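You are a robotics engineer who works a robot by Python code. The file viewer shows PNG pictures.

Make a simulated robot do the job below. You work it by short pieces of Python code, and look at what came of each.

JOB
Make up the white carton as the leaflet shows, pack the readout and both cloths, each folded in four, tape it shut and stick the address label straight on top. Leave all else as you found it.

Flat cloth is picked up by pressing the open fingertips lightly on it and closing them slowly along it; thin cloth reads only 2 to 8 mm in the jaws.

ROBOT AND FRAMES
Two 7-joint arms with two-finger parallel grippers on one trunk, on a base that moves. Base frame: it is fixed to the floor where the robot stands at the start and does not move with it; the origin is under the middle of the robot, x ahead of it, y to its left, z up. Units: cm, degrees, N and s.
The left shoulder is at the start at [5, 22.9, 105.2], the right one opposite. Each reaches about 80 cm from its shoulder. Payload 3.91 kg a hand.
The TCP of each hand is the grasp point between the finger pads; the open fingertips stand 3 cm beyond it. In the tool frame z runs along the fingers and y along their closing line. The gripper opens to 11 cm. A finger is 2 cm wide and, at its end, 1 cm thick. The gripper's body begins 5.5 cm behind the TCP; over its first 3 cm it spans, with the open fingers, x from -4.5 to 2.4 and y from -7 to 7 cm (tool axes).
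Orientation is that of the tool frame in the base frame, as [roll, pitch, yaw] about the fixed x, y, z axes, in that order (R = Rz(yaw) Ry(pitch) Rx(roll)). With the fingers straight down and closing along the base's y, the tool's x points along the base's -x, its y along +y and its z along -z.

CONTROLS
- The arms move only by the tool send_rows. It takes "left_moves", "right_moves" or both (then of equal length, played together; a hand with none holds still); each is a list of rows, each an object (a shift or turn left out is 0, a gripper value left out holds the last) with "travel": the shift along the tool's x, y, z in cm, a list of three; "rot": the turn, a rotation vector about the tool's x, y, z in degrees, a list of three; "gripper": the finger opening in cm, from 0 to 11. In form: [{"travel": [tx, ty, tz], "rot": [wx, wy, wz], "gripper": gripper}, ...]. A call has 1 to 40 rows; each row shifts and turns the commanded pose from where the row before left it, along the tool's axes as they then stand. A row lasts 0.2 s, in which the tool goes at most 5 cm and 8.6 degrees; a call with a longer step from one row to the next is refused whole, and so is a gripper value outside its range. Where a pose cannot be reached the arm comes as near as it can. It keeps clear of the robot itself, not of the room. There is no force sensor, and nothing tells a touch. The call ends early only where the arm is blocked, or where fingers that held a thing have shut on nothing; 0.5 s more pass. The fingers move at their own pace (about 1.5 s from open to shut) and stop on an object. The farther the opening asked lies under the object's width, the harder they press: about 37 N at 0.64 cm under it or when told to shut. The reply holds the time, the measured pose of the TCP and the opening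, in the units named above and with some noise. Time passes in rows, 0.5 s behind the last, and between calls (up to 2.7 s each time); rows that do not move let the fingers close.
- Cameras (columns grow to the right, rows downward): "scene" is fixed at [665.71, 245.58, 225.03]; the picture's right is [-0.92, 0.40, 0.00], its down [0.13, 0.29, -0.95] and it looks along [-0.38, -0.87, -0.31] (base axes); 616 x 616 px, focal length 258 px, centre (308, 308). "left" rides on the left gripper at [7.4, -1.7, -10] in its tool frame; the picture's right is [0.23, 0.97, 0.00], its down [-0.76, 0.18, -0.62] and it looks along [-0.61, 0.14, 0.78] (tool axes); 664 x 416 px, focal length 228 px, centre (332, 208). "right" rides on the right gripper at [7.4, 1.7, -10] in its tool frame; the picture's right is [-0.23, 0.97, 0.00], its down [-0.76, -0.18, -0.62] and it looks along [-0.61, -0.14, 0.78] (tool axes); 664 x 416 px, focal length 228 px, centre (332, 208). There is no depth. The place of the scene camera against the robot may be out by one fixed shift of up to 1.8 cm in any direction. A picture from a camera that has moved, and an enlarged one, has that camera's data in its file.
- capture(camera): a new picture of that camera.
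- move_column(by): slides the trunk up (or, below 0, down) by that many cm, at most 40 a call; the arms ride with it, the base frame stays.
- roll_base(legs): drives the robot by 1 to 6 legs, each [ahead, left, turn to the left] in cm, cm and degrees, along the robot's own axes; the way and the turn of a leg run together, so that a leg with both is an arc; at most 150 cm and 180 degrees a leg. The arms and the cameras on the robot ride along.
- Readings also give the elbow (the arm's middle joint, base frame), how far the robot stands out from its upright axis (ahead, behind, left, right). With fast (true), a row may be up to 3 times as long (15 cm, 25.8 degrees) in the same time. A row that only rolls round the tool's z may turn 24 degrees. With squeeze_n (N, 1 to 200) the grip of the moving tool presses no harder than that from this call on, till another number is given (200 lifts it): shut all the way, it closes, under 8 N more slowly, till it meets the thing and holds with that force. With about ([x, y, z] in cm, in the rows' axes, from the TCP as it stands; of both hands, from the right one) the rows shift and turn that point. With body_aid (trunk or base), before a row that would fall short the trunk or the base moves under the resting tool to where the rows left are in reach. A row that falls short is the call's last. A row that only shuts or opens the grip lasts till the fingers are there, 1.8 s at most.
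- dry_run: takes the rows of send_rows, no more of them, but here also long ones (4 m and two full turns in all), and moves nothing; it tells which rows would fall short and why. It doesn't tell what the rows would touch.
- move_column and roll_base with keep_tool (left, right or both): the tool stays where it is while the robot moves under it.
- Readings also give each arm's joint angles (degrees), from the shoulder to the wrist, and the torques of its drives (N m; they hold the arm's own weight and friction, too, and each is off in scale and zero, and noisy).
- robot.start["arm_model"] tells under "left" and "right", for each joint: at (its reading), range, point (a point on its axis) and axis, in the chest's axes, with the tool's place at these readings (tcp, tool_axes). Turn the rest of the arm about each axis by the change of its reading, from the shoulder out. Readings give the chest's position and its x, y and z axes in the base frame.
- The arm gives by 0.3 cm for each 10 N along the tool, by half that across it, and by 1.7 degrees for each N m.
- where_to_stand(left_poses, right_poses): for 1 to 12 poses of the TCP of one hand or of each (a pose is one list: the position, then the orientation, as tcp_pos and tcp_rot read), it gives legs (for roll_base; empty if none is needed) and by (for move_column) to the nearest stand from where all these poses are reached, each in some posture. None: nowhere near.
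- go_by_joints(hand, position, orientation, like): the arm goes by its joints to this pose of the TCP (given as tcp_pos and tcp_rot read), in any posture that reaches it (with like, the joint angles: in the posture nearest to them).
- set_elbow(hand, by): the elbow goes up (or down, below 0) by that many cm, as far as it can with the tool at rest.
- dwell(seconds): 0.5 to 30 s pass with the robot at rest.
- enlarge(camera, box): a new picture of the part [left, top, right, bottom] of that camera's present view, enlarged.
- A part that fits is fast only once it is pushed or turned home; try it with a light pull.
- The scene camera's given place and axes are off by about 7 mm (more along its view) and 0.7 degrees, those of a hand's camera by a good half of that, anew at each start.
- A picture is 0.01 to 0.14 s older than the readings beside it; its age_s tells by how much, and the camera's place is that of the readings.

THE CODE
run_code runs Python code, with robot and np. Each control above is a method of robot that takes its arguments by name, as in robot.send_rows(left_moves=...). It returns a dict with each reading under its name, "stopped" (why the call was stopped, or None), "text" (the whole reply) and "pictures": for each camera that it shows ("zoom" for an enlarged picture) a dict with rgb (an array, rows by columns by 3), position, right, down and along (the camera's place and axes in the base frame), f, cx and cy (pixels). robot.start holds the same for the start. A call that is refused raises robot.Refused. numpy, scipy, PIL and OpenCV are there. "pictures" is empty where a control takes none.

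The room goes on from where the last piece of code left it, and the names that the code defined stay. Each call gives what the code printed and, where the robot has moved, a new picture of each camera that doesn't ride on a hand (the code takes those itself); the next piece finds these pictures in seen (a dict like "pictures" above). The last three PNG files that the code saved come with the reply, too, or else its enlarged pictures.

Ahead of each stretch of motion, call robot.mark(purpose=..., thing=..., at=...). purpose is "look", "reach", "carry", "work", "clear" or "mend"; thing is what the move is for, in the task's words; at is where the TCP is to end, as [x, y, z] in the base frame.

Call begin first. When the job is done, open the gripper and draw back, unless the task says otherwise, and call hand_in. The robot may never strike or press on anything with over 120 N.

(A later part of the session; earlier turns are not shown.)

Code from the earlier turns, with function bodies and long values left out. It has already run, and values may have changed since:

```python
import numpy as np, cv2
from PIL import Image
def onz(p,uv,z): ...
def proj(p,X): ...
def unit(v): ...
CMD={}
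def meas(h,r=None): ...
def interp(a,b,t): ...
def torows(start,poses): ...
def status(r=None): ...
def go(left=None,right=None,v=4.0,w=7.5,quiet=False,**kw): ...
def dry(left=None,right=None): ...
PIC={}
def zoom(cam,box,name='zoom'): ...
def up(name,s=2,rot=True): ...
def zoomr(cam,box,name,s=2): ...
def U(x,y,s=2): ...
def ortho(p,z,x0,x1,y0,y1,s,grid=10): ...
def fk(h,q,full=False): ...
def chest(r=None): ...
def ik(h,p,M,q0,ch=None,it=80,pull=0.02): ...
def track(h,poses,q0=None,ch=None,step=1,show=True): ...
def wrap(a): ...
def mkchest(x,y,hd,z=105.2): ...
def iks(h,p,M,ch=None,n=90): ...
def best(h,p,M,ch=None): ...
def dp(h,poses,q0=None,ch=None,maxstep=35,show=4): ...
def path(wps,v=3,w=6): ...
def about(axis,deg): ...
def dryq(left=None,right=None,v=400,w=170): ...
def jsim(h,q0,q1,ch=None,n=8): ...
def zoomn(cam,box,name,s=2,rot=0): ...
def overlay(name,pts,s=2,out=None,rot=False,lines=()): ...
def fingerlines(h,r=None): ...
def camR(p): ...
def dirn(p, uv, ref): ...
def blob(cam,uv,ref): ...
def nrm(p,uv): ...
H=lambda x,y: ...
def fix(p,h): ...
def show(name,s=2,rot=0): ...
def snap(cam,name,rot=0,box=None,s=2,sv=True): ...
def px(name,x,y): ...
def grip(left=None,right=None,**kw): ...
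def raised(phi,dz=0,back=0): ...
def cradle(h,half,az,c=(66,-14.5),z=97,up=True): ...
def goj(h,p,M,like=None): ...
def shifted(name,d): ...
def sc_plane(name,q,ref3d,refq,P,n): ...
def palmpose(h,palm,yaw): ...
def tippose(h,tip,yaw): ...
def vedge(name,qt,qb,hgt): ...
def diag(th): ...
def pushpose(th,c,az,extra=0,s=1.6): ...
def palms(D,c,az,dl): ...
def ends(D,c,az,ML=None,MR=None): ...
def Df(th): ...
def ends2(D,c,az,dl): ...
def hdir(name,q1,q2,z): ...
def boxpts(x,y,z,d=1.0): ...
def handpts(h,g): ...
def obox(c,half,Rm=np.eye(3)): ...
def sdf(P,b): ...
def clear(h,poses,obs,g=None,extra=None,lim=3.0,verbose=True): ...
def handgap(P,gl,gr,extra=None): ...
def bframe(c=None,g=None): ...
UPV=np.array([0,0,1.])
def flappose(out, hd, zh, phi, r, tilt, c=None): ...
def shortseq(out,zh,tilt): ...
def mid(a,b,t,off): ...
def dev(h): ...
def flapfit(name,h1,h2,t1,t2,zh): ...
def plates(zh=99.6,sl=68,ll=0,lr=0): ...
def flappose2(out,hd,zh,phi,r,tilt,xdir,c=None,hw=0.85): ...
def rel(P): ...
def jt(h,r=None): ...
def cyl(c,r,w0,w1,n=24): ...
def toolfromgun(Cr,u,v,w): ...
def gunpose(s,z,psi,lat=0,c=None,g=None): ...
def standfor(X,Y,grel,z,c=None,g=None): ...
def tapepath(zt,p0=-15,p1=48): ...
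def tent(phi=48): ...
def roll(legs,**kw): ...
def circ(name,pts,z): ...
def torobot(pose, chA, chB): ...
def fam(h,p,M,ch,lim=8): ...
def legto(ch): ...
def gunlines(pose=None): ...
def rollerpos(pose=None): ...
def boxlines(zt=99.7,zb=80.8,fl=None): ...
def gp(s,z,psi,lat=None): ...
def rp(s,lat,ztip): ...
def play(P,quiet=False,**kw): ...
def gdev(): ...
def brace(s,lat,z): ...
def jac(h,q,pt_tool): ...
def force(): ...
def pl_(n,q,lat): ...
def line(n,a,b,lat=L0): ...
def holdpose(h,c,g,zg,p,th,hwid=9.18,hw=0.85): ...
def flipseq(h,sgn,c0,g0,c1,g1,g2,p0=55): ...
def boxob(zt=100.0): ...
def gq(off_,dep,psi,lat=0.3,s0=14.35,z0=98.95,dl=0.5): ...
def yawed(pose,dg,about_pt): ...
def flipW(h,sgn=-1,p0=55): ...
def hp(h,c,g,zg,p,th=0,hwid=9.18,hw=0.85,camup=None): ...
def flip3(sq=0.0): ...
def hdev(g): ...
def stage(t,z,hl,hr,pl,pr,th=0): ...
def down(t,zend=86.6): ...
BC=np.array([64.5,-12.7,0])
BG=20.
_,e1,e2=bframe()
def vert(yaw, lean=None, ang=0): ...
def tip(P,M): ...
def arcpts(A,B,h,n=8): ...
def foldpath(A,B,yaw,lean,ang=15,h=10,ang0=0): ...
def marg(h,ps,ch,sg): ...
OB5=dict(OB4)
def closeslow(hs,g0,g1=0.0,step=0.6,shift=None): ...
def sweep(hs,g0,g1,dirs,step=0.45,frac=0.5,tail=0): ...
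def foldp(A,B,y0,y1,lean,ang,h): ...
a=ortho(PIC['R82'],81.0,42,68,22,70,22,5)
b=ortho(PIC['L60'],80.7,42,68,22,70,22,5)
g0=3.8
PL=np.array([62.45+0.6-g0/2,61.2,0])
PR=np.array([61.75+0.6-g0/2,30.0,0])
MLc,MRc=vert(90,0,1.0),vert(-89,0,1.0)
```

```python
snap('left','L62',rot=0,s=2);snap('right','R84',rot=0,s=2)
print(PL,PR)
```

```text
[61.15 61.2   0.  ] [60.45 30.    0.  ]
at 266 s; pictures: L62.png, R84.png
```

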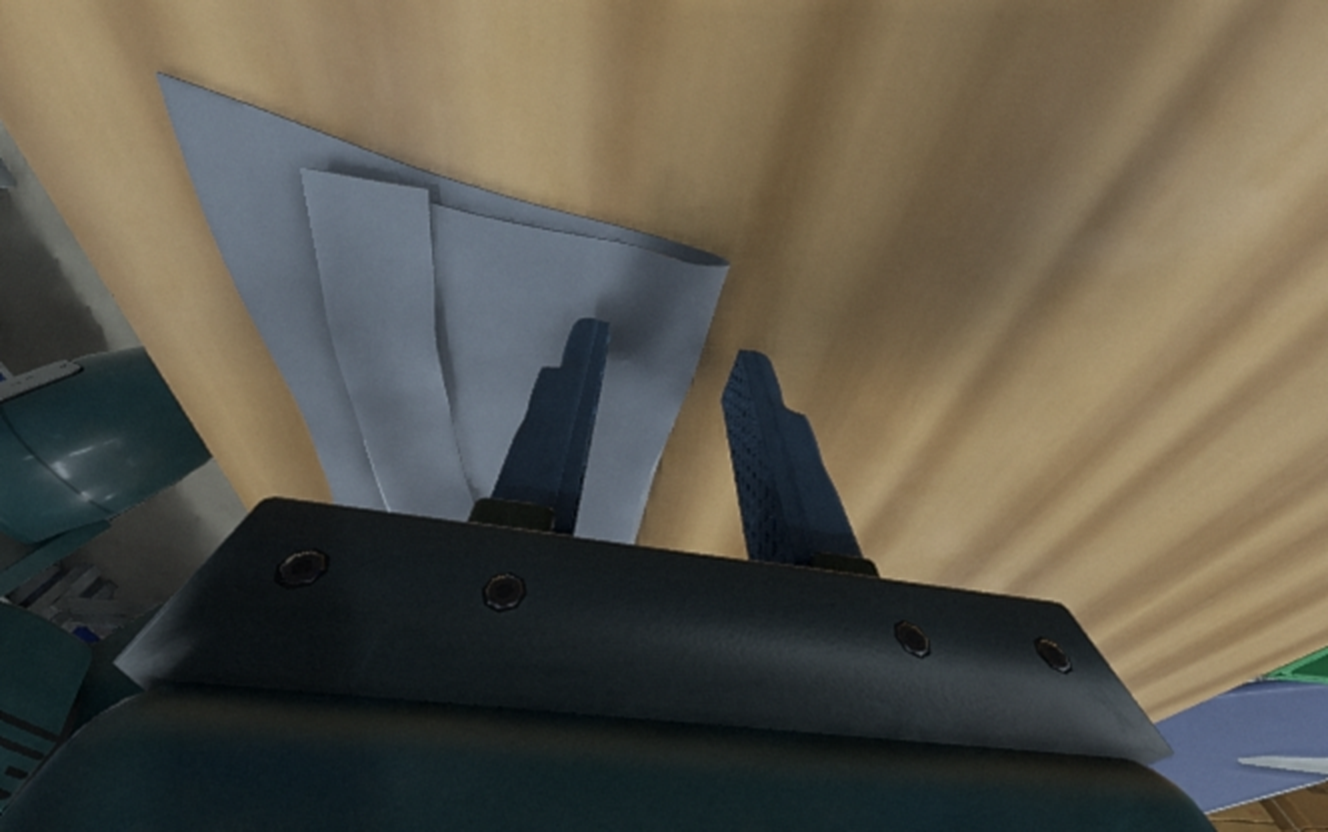

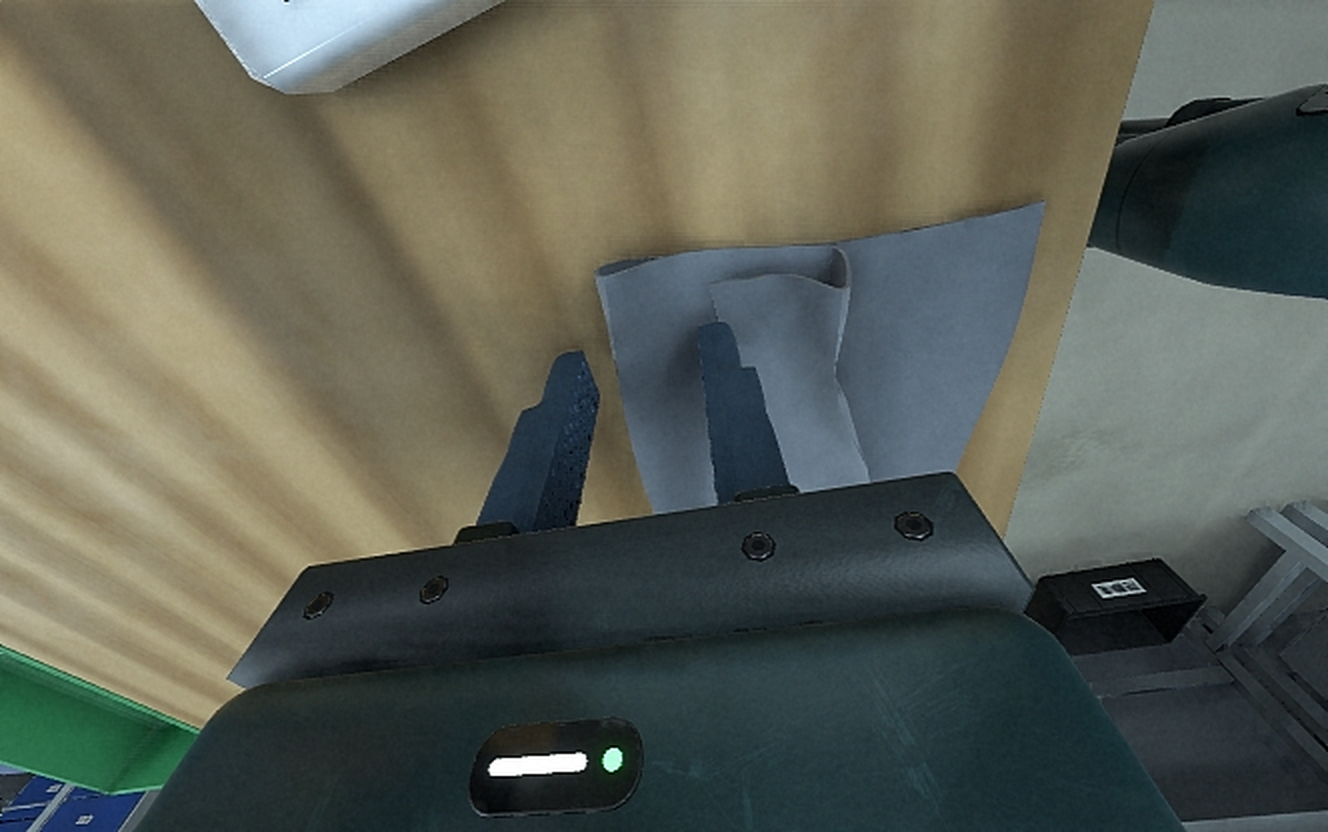

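```python
def footprint(name,h,z,g,shift=(0,0,0),out='fp.png',s=3,crop=None):
    p=PIC[name];im=cv2.resize(p['rgb'].astype(np.uint8),None,fx=s,fy=s,interpolation=cv2.INTER_CUBIC).copy()
    P,M=meas(h);P=P+np.array(shift)
    for sg in(1,-1):
        q=[P+M@np.array([a,sg*b,3.]) for a,b in[(-1,g/2),(1,g/2),(1,g/2+1),(-1,g/2+1)]]
        q=np.array([[a[0],a[1],z] for a in q]);uv=proj(p,q)*s
        cv2.polylines(im,[uv.astype(np.int32)],True,(255,0,0),1)
    if crop: im=im[crop[1]*s:crop[3]*s,crop[0]*s:crop[2]*s]
    Image.fromarray(im).save(out)
footprint('R84','right',80.9,3.8,out='fpR.png',s=5,crop=(250,90,540,270))
footprint('L62','left',80.6,3.8,out='fpL.png',s=4,crop=(60,20,420,280))
for xy in[(712,285),(718,325),(850,255),(840,375),(598,272),(650,510),(1043,202),(960,470)]:
    print(xy,onz(*px('R84',*xy),80.9).round(1))
for xy in[(160,73),(302,168),(430,188),(728,265),(640,540),(385,510),(472,500),(332,497)]:
    print(xy,onz(*px('L62',*xy),80.6).round(1))
```

```text
(712, 285) [57.8 28.2 80.9]
(718, 325) [57.8 29.7 80.9]
(850, 255) [53.4 28.2 80.9]
(840, 375) [53.6 32.7 80.9]
(598, 272) [61.3 27.  80.9]
(650, 510) [62.4 38.7 80.9]
(1043, 202) [47.9 27.8 80.9]
(960, 470) [48.2 39.1 80.9]
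(160, 73) [48.  65.6 80.6]
(302, 168) [50.7 64.2 80.6]
(430, 188) [53.9 64.4 80.6]
(728, 265) [62.3 64.2 80.6]
(640, 540) [62.2 50.8 80.6]
(385, 510) [50.7 50.2 80.6]
(472, 500) [54.5 51.8 80.6]
(332, 497) [48.6 50.6 80.6]
at 266 s; pictures: fpR.png, fpL.png
```

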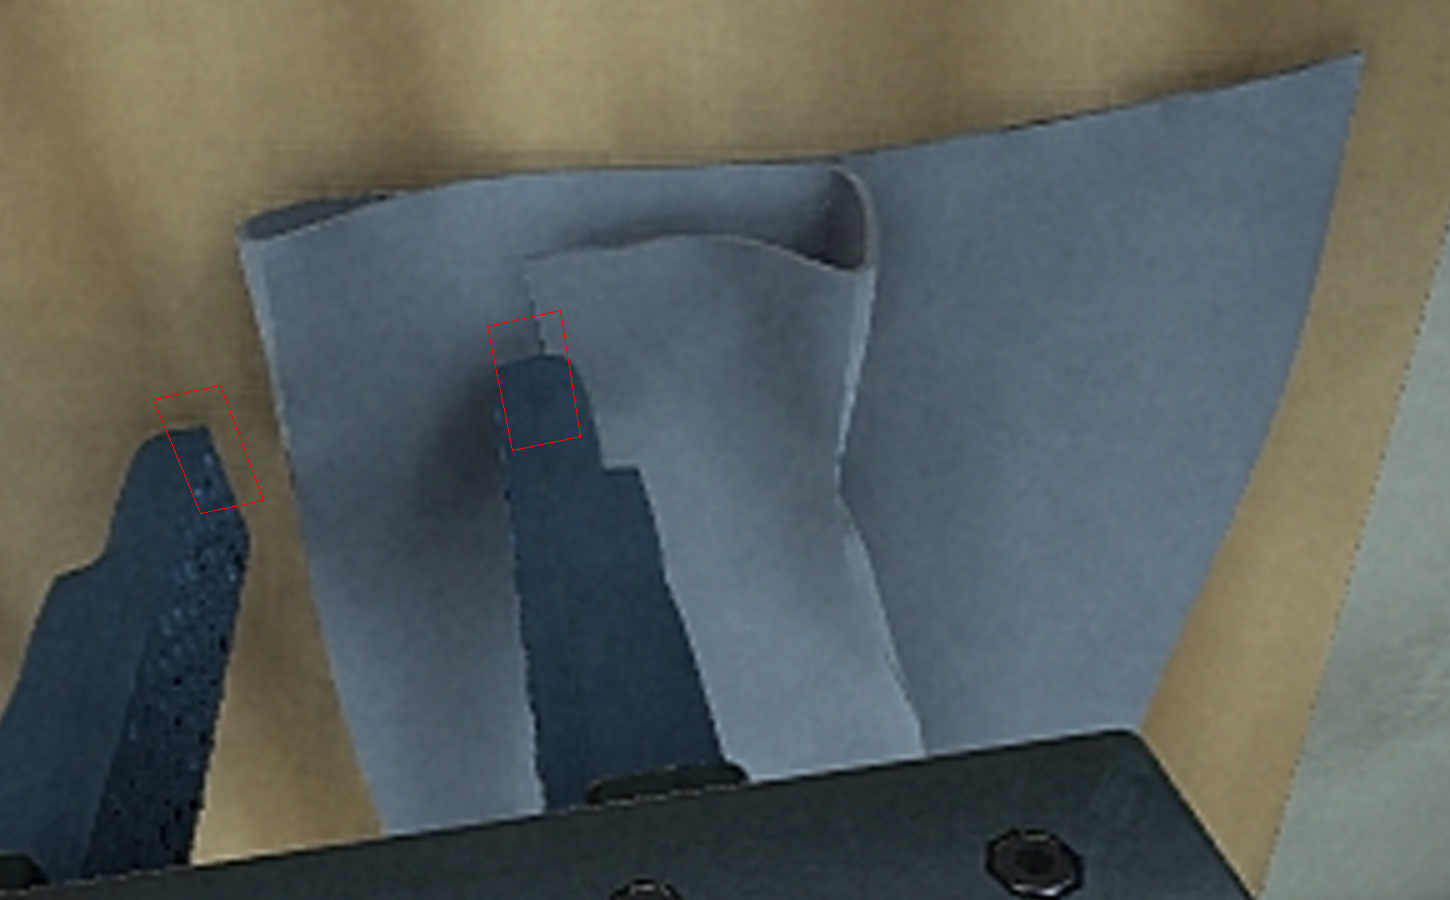

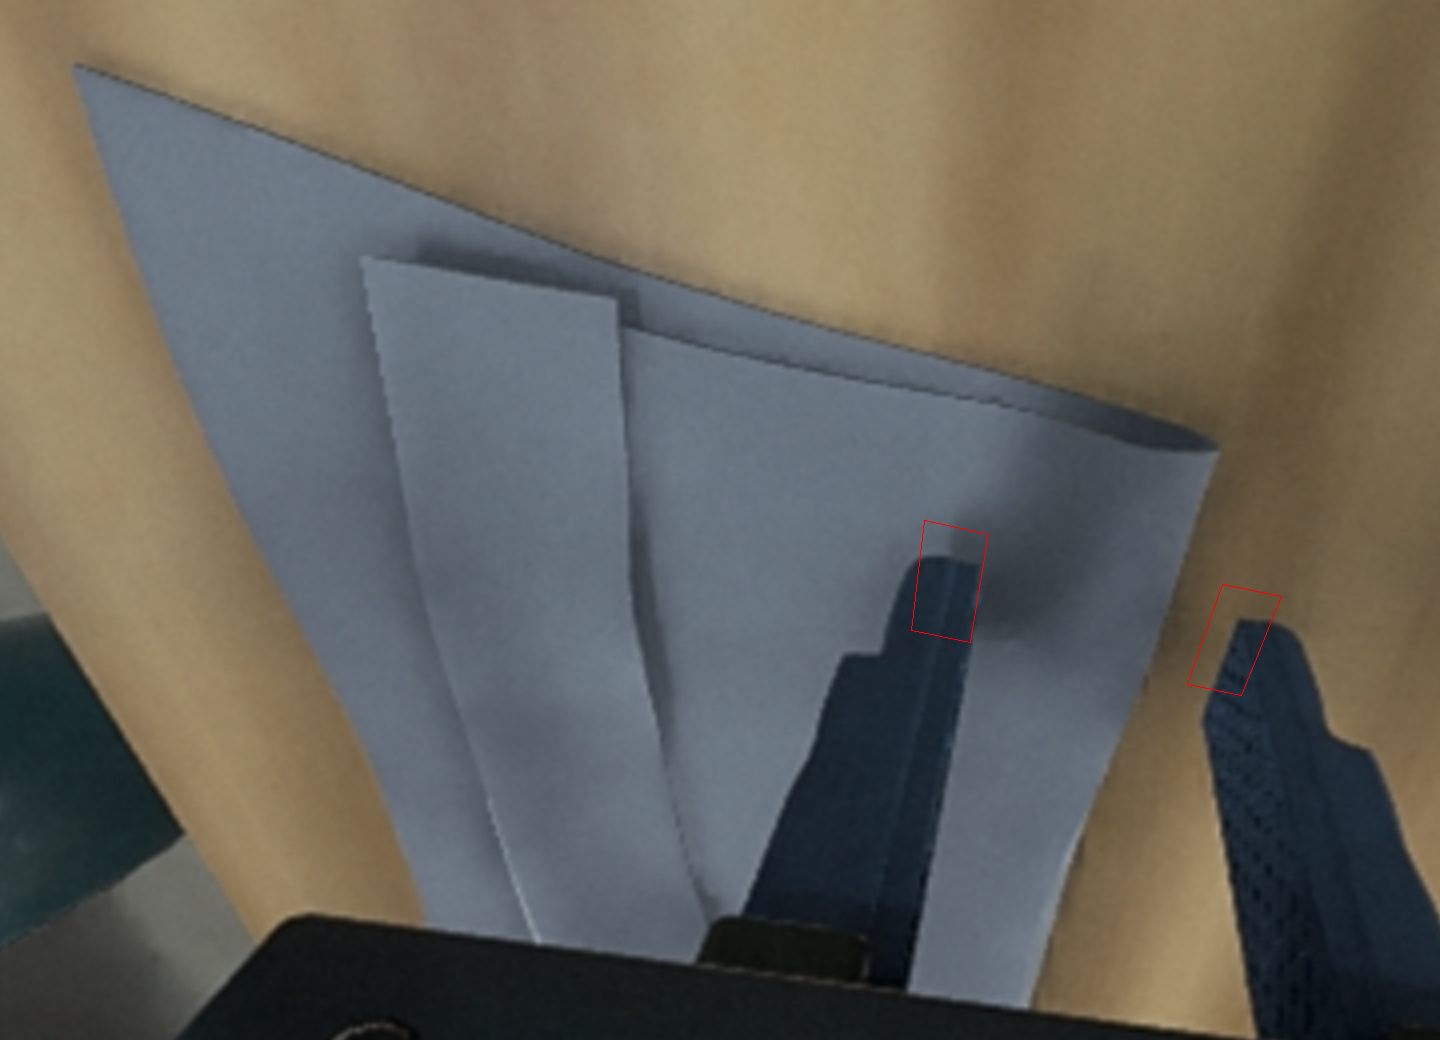

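```python
PR=np.array([60.65,30.0,0]);
robot.mark(purpose='mend',thing='grey cloth',at=[60.65,30,83.7])
go(left=[tip([PL[0],PL[1],80.35],MLc)+(None,)],right=[tip([PR[0],PR[1],80.70],MRc)+(None,)],v=0.6)
print(dev('left'),dev('right'))
```

```text
left [61.16 61.19 83.42] [-179.    0.   90.] open 3.81 | off cmd [-0.04 -0.01  0.07] 0.0 | q [68.3, 48.8, -93.8, 82.5, -101.8, 69.3, 114.5] elbow [35.49, 70.99, 113.9]
right [60.65 29.97 83.77] [179.    0.1 -89.1] open 3.76 | off cmd [-0.05 -0.03  0.07] 0.1 | q [63.7, 14.1, -91.8, 86.4, 65.8, -80.6, -4.3] elbow [57.5, 0.6, 108.51]
t 267.3 base [20.06, 21.59, 11.7] chest [19.99, 21.84, 122.06] stopped None
[-0.04 -0.01  0.07] [-0.05 -0.03  0.07]
at 267 s; pictures: scene
```

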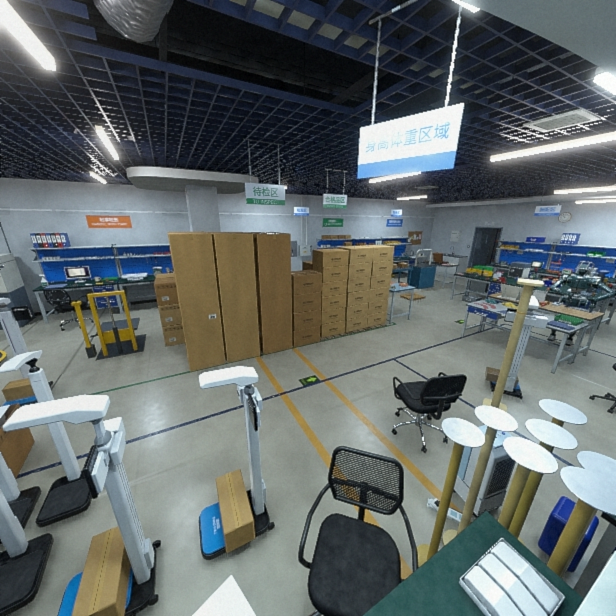

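```python
def sweep2(hs,g0,g1,dirs,dz,step=0.45,frac=0.5,tail=3):
    n=int(np.ceil((g0-g1)/step));P={}
    for h in hs:
        p,M=CMD[h];p=p+UPV*dz[h]
        gl=np.linspace(g0,g1,n+1)[1:];gs=[0.0 if g<1.2 else g for g in gl]
        P[h]=[(p,M,None)]+[(p+np.array(dirs[h])*frac*(g0-x),M,float(g)) for g,x in zip(gs,gl)]
        P[h]+=[(P[h][-1][0],M,None)]*tail
    return play(P)
sweep2(['left','right'],3.8,0.3,{'left':[-1,0,0],'right':[-1,0,0]},{'left':-0.10,'right':-0.10})
snap('left','L63',rot=0,s=2);snap('right','R85',rot=0,s=2)
```

```text
left [59.4  61.14 83.44] [-179.2   -0.2   89.8] open 0.86 | off cmd [-0.05 -0.06  0.19] 0.3 | q [67.8, 51.7, -94.2, 87.3, -103.3, 68.8, 116.6] elbow [34.1, 71.8, 114.12]
right [58.9  29.99 83.69] [179.2   0.2 -89.1] open 0.22 | off cmd [-0.05 -0.01  0.09] 0.3 | q [62.9, 14.4, -92.3, 89.8, 64.4, -81.1, -1.1] elbow [57.3, 0.4, 108.11]
t 269.9 base [20.06, 21.59, 11.7] chest [19.98, 21.82, 122.05] stopped None
at 270 s; pictures: scene, L63.png, R85.png
```

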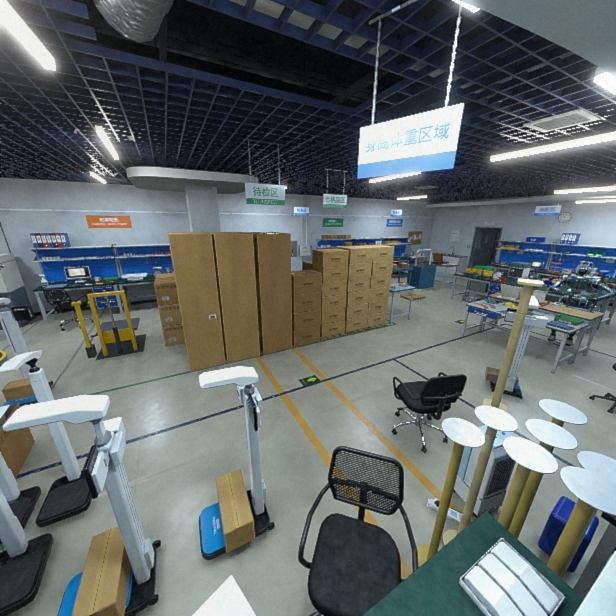

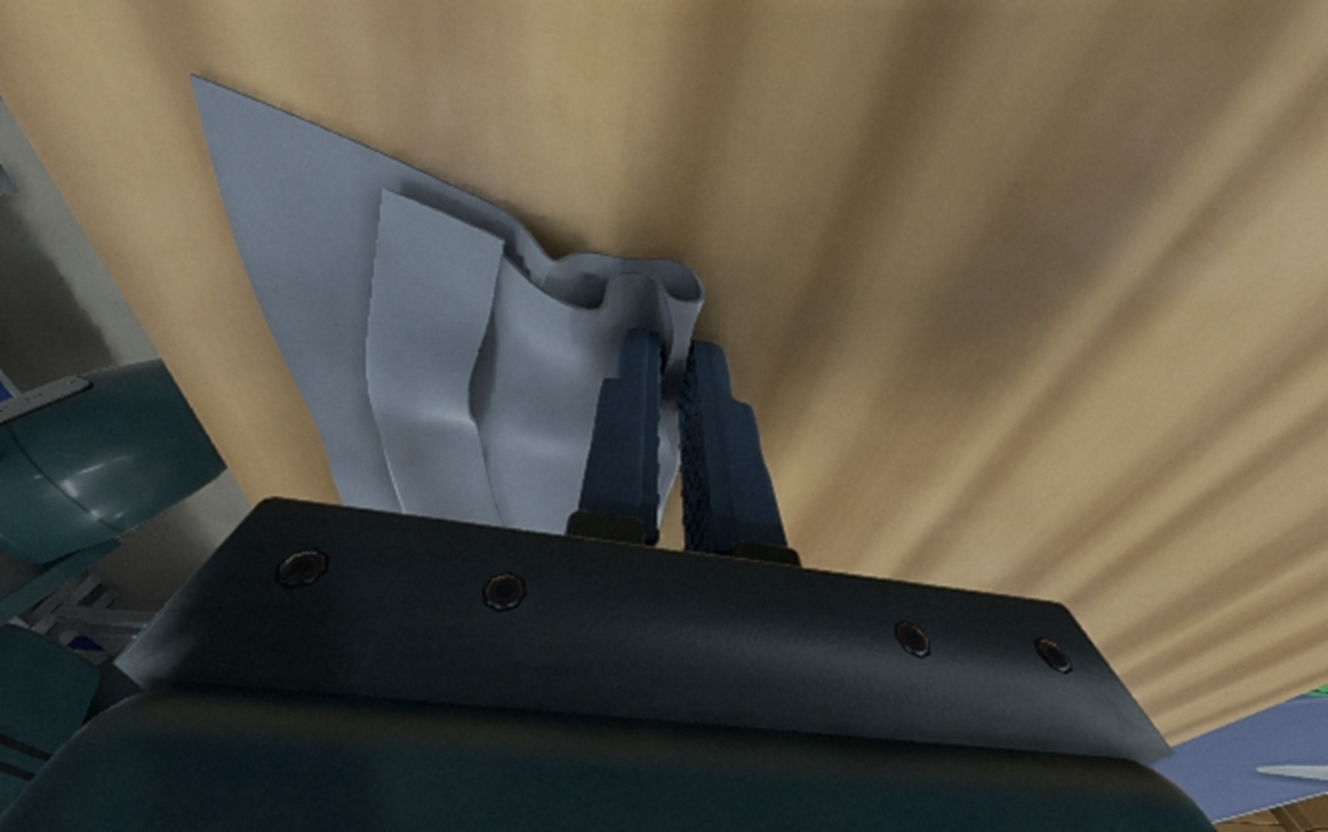

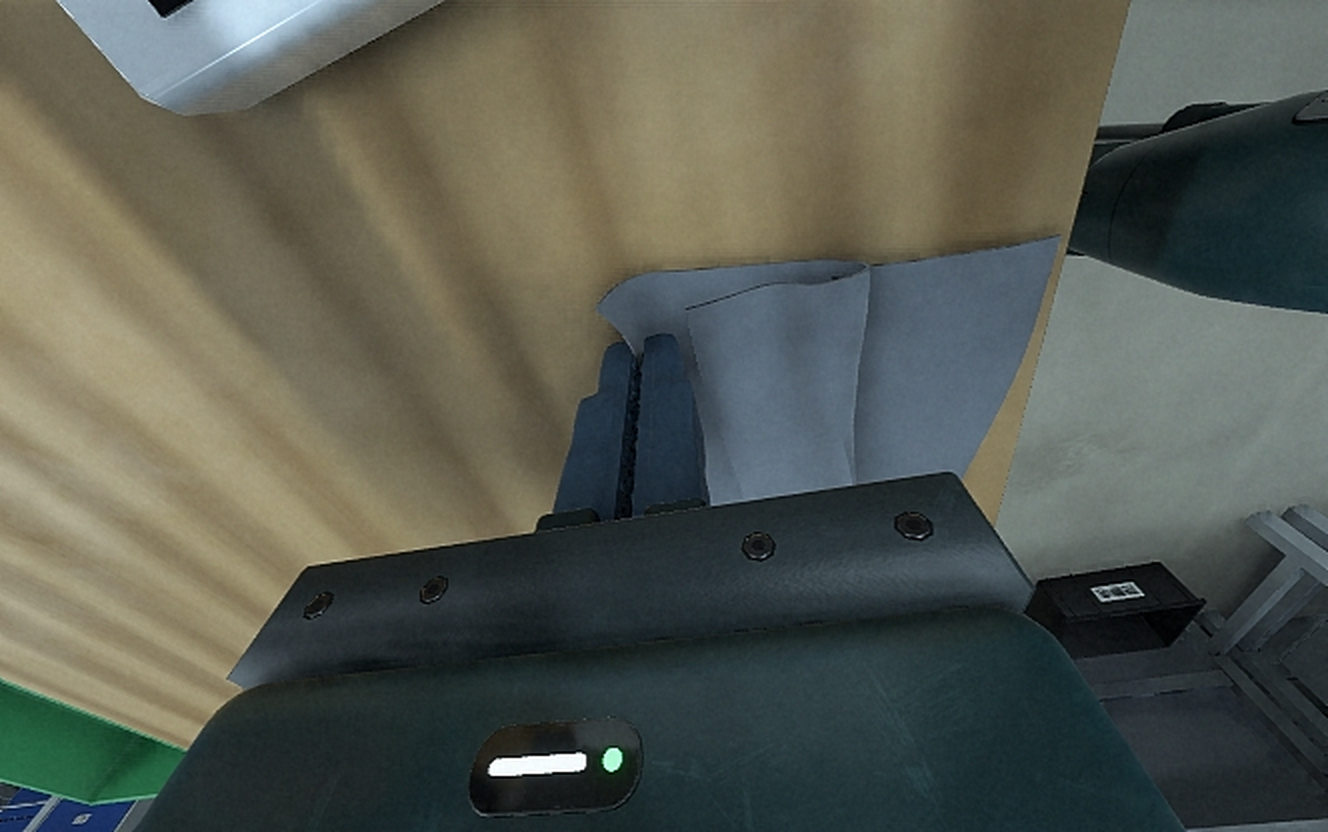

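```python
robot.mark(purpose='mend',thing='grey cloth',at=[59,30,102])
pl=CMD['left'][0].copy();pr=CMD['right'][0].copy()
ZL0,ZR0=80.37,80.72
def two(dx,h,gl=None,gr=None,v=None,dy=0,ML=None,MR=None):
    return (tip([pl[0]+dx,pl[1]+dy,ZL0+h],ML if ML is not None else MLc)+(gl,v), tip([pr[0]+dx,pr[1]-dy,ZR0+h],MR if MR is not None else MRc)+(gr,v))
W=[two(0,0.5,0,0,0.25),two(-1,5,v=1.5),two(-4,18,v=2.5)]
dryq([w[0] for w in W],[w[1] for w in W])
go([w[0] for w in W[:2]],[w[1] for w in W[:2]])
snap('left','L64',rot=0,s=2);snap('right','R86',rot=0,s=2)
```

```text
DRY: every row is in reach
left [58.43 61.18 88.43] [-179.1   -0.1   89.9] open 0.84 | off cmd [-0.07 -0.02  0.06] 0.2 | q [71.9, 56.3, -92.0, 95.0, -101.5, 74.8, 118.4] elbow [32.59, 73.1, 116.1]
right [57.93 29.94 88.8 ] [179.1   0.2 -89. ] open 0.22 | off cmd [-0.07 -0.06  0.08] 0.2 | q [67.4, 15.7, -90.1, 96.9, 68.5, -86.3, 2.8] elbow [58.4, -0.1, 110.39]
t 271.9 base [20.06, 21.59, 11.7] chest [20.0, 21.84, 122.04] stopped None
at 272 s; pictures: scene, L64.png, R86.png
```

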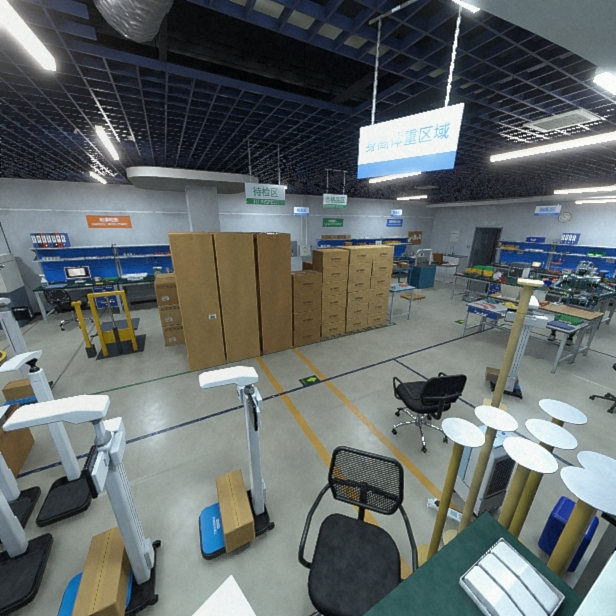

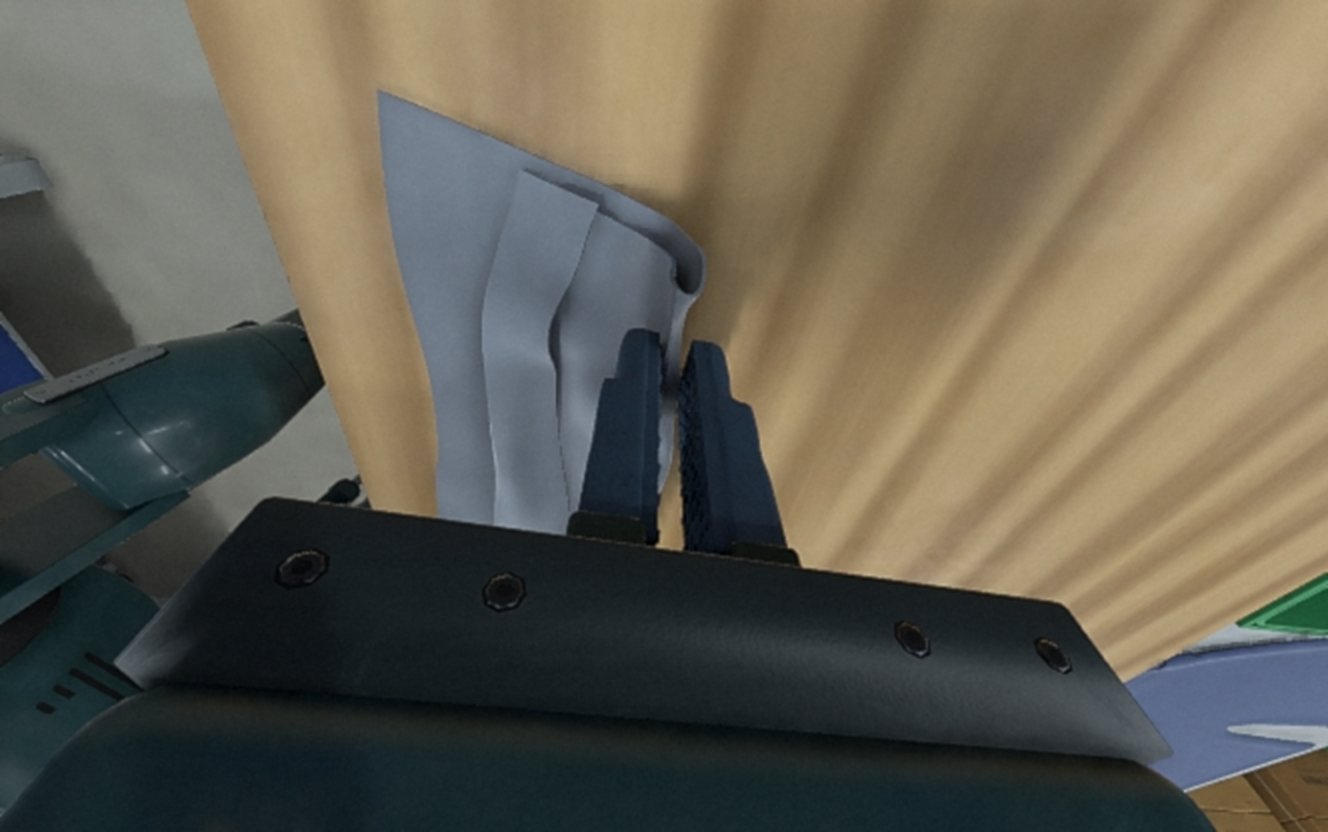

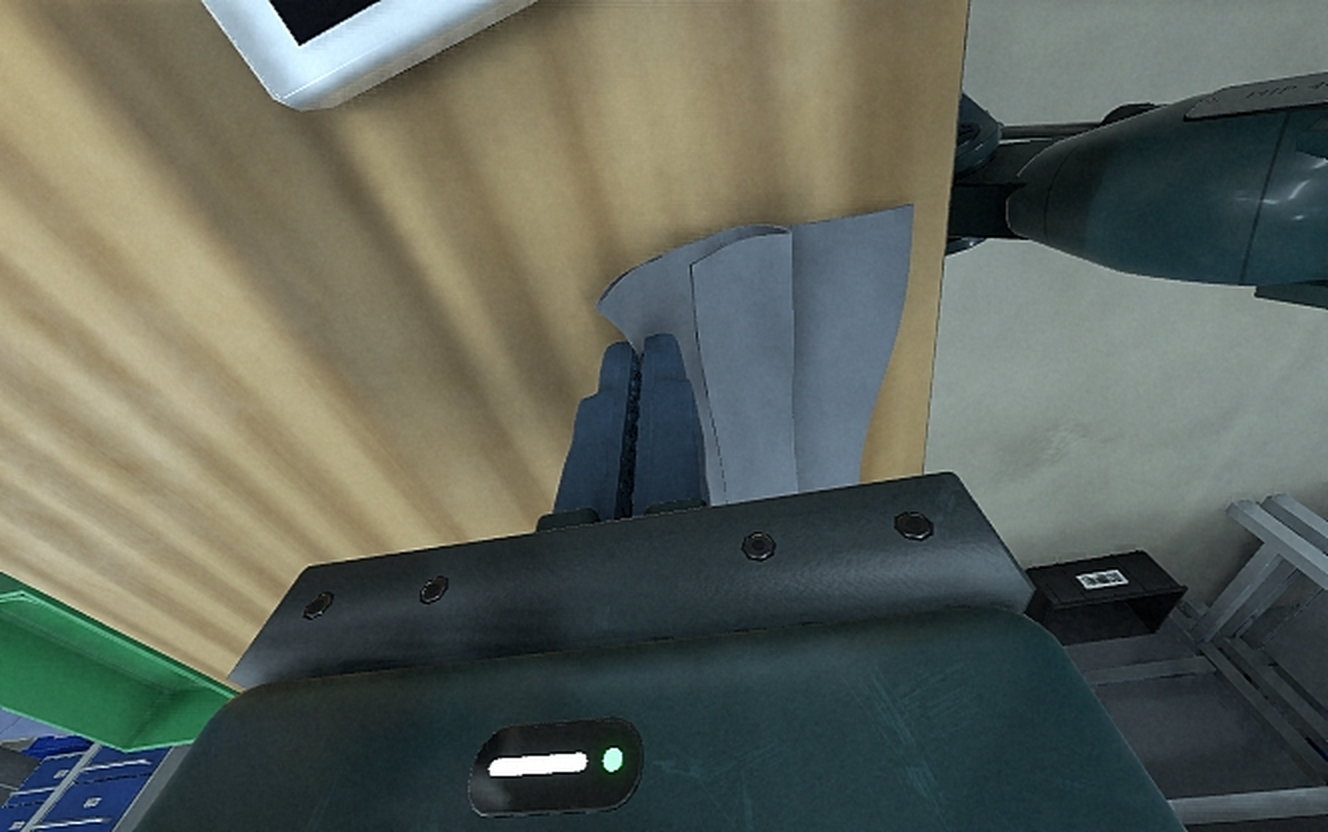

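```python
w=two(-1,19,v=2.5)
go([w[0]],[w[1]])
snap('left','L65',rot=0,s=2);snap('right','R87',rot=0,s=2);snap('scene','Sz',box=[520,275,570,325],s=1)
```

```text
left [ 58.38  61.18 102.52] [-179.2   -0.1   89.9] open 0.84 | off cmd [-0.12 -0.02  0.15] 0.2 | q [86.7, 60.1, -86.6, 101.6, -91.2, 91.6, 119.4] elbow [31.59, 74.21, 121.09]
right [ 57.98  29.99 102.77] [179.    0.2 -88.9] open 0.22 | off cmd [-0.02 -0.01  0.05] 0.2 | q [79.2, 15.6, -78.8, 103.0, 82.6, -100.0, 6.6] elbow [60.21, 0.31, 116.71]
t 273.5 base [20.06, 21.59, 11.7] chest [19.98, 21.85, 122.01] stopped None
at 275 s; pictures: scene, L65.png, R87.png, Sz.png
```

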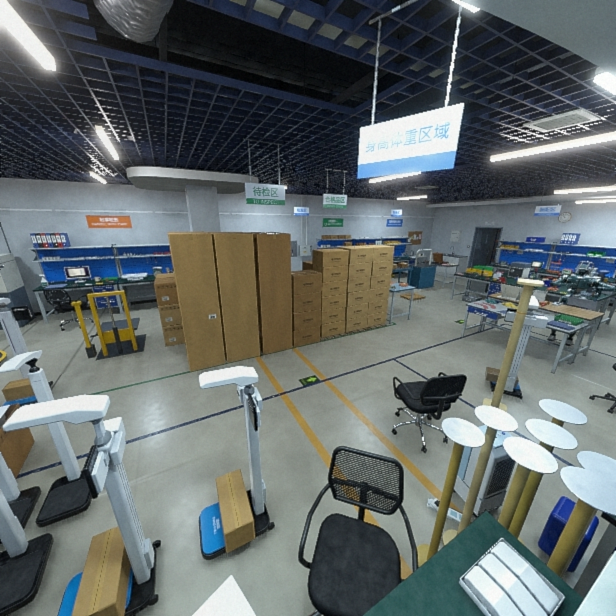

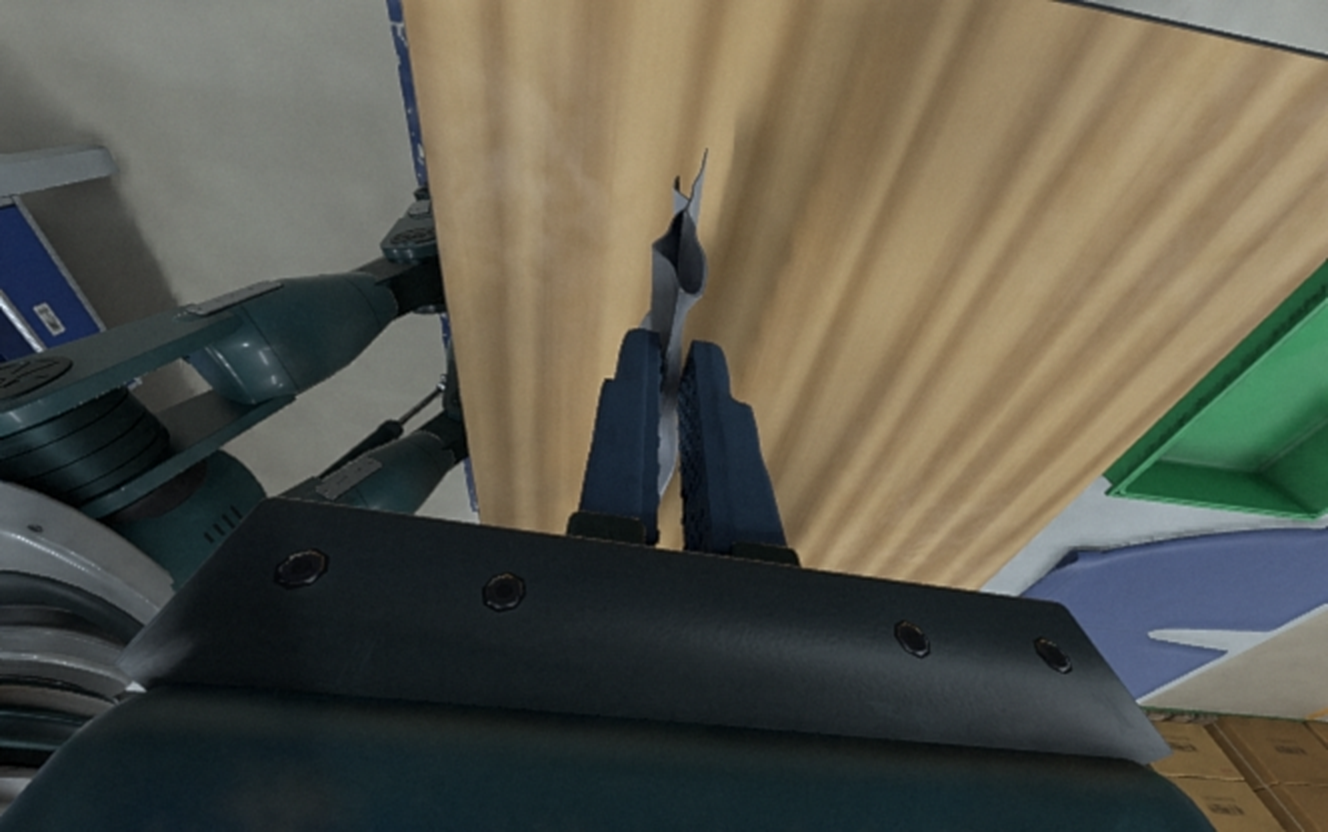

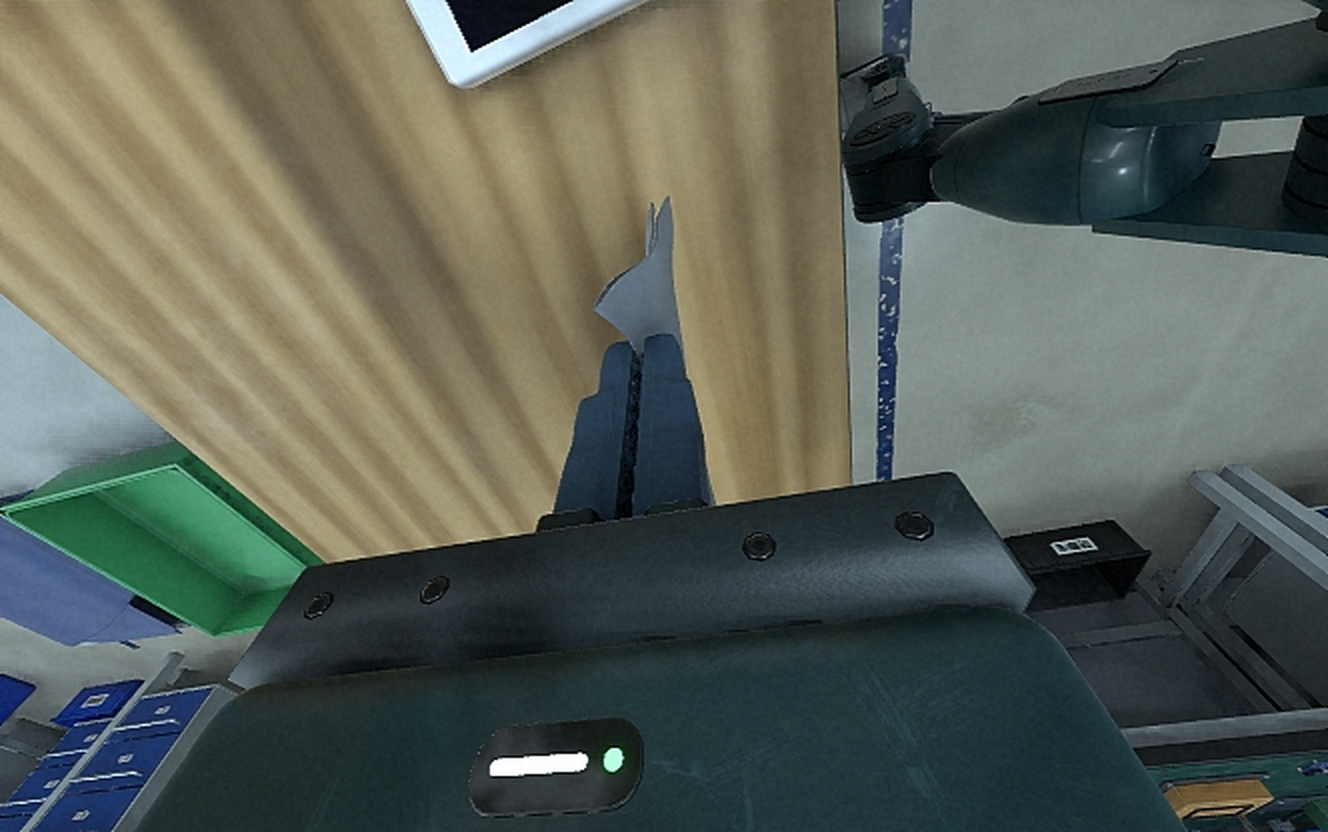

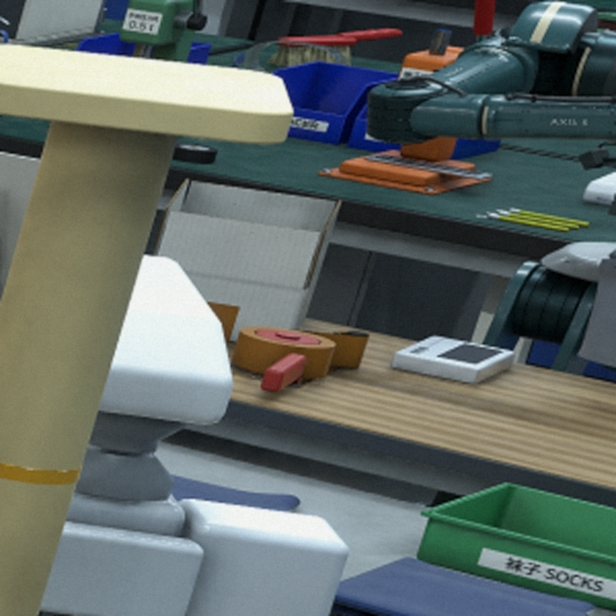

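```python
snap('scene','Sz',box=[555,280,616,341],s=2)
snap('left','Lz',box=[300,60,400,180],s=1);snap('right','Rz_',box=[280,80,380,190],s=1)
```

```text
at 276 s; pictures: Sz.png, Lz.png, Rz_.png
```

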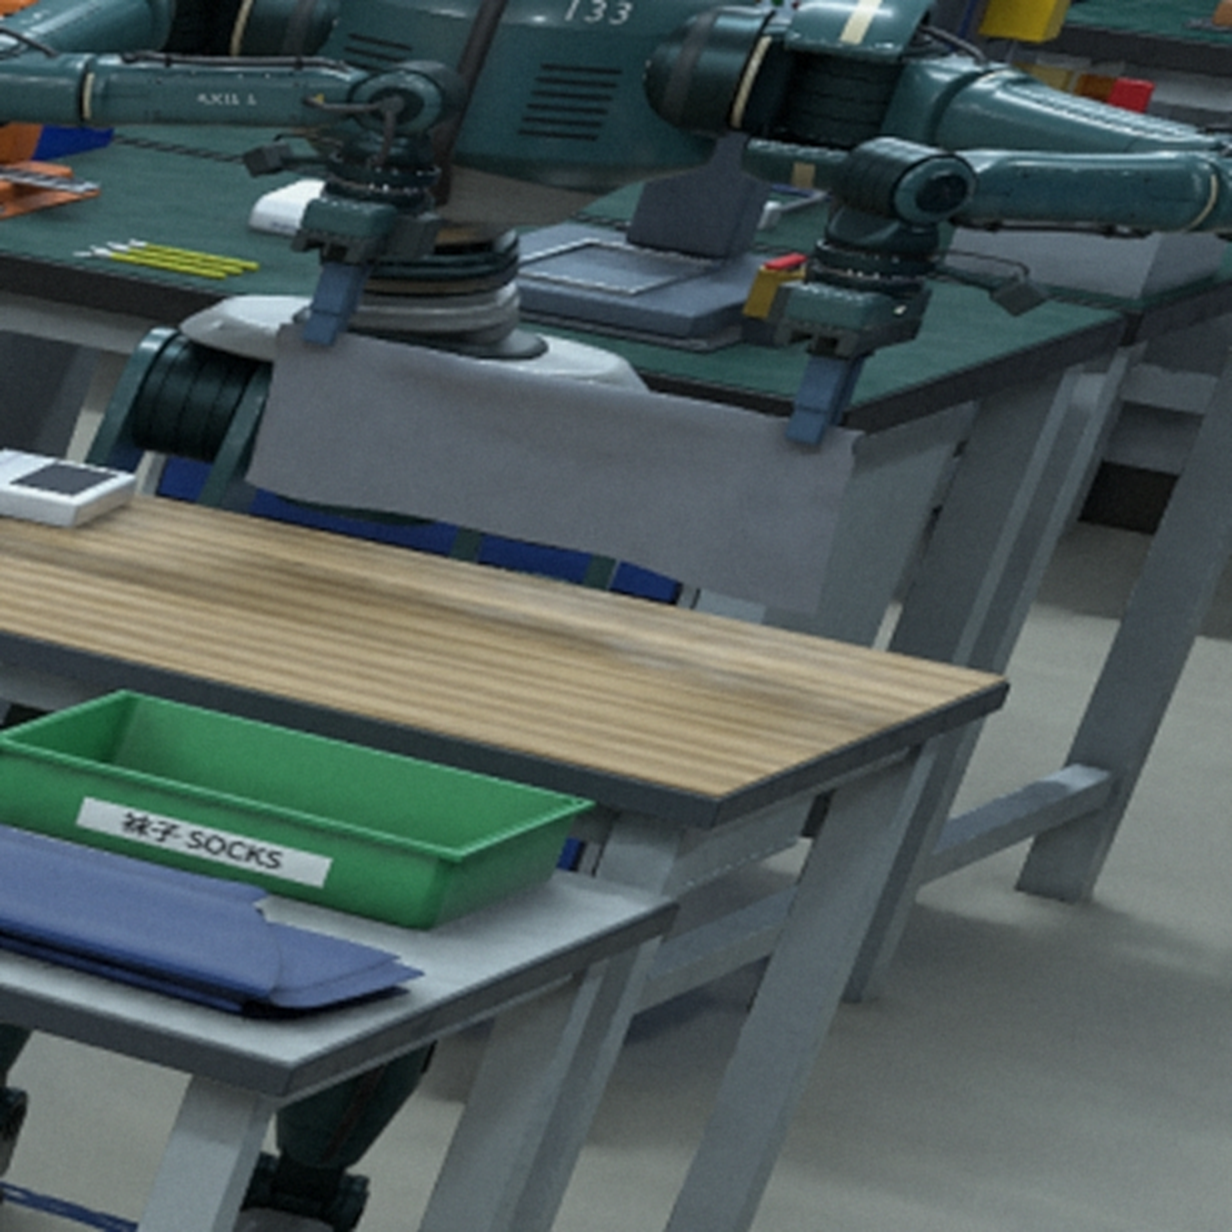

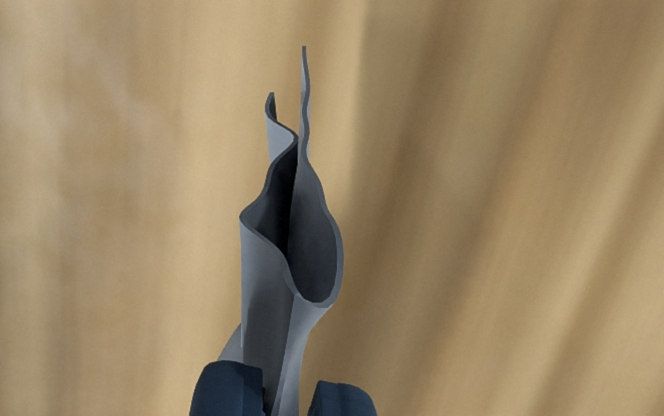

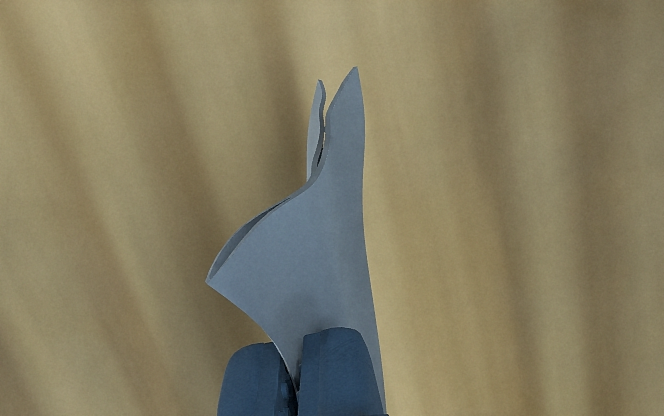

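```python
ML2=vert(90,0,20);MR2=vert(-89,0,20)
ML1=vert(90,0,10);MR1=vert(-89,0,10)
W=[two(-1,15.5,v=2.5),two(0.5,13,v=2),two(4,9.5,v=2,ML=ML1,MR=MR1),two(9.5,4,v=2,ML=ML2,MR=MR2),two(12.5,1.6,v=1.5,ML=ML2,MR=MR2),two(14,0.9,v=1.0,ML=ML2,MR=MR2)]
W2=[two(15.3,0.9,3.0,3.0,0.35,ML=ML2,MR=MR2),two(17.5,1.6,v=1,ML=ML2,MR=MR2),two(18,8,v=3,ML=ML1,MR=MR1)]
dryq([w[0] for w in W+W2],[w[1] for w in W+W2])
print(e1,e2,BG,BC)
```

```text
DRY: left hand would fall short: row 13, 14, 15, 16, 17, 18, 19, 20, 21, 22, 23, 24 (row 13: the arm is stretched; short by 1.0 cm and 0.0 degrees; no clear posture reaches the last pose from here; it does with the base 10.0 cm ahead and 0.0 to the left; it does with the tool turned by [21.0, -21.0, -4.0] degrees about the base axes; with body_aid the robot looks for a place from which the rows are in reach)
right hand would fall short: row 17, 22, 23, 24 (row 17: the arm is stretched; short by 0.9 cm and 0.0 degrees; another posture of the arm reaches the last pose; with body_aid the robot looks for a place from which the rows are in reach)
[0.94 0.34 0.  ] [-0.34  0.94  0.  ] 20.0 [ 64.5 -12.7   0. ]
at 276 s; pictures: scene
```

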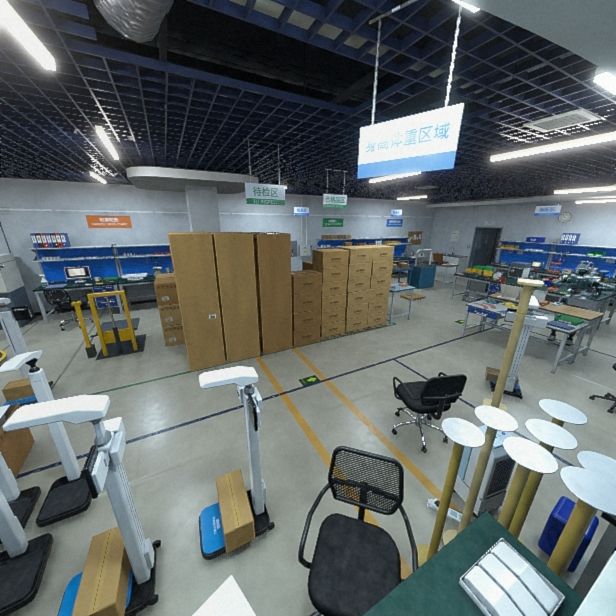

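```python
ML1=vert(90,0,6);MR1=vert(-89,0,6)
W=[two(-7.5,16,v=2.0),two(-6.5,13,v=1.6),two(-3,9.5,v=2),two(2.5,4,v=2,ML=ML1,MR=MR1),two(5.5,1.6,v=1.5,ML=ML1,MR=MR1),two(7,0.9,v=1.0,ML=ML1,MR=MR1)]
W2=[two(8.3,0.9,3.0,3.0,0.35,ML=ML1,MR=MR1),two(10.5,1.5,v=1,ML=ML1,MR=MR1),two(10.5,7,v=3)]
dryq([w[0] for w in W+W2],[w[1] for w in W+W2])
print(OB5.keys())
```

```text
DRY: every row is in reach
dict_keys(['table', 'labelblock', 'leaflet', 'readout', 'gun', 'box'])
at 276 s; pictures: scene
```

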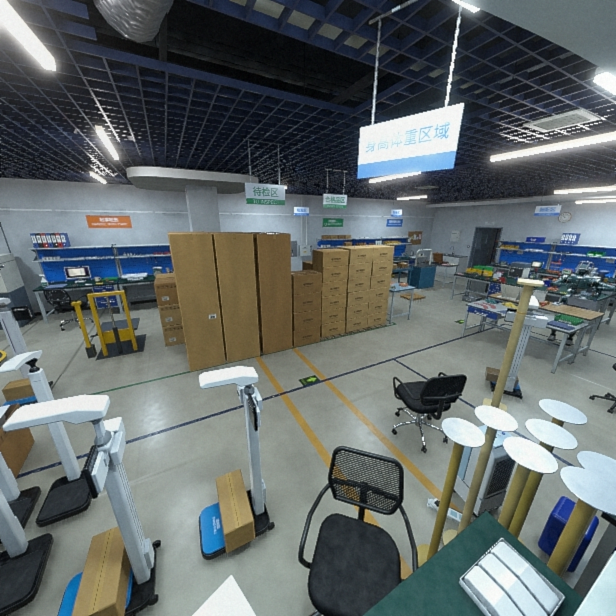

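```python
robot.mark(purpose='work',thing='grey cloth',at=[65.9,30,84.6])
go([w[0] for w in W],[w[1] for w in W])
snap('left','L66',rot=0,s=2);snap('right','R88',rot=0,s=2)
```

```text
left [66.7  61.18 84.27] [-173.8    0.1   90.3] open 0.84 | off cmd [-0.07 -0.02  0.02] 0.4 | q [71.3, 36.1, -92.9, 61.5, -95.1, 76.6, 104.9] elbow [41.0, 66.71, 113.4]
right [66.25 29.97 84.62] [174.   -0.2 -88.9] open 0.22 | off cmd [-0.02 -0.03  0.02] 0.3 | q [66.0, 11.0, -87.8, 70.9, 74.1, -82.2, -18.7] elbow [58.0, 2.4, 109.4]
t 279.9 base [20.06, 21.59, 11.7] chest [19.99, 21.84, 121.86] stopped None
at 280 s; pictures: scene, L66.png, R88.png
```

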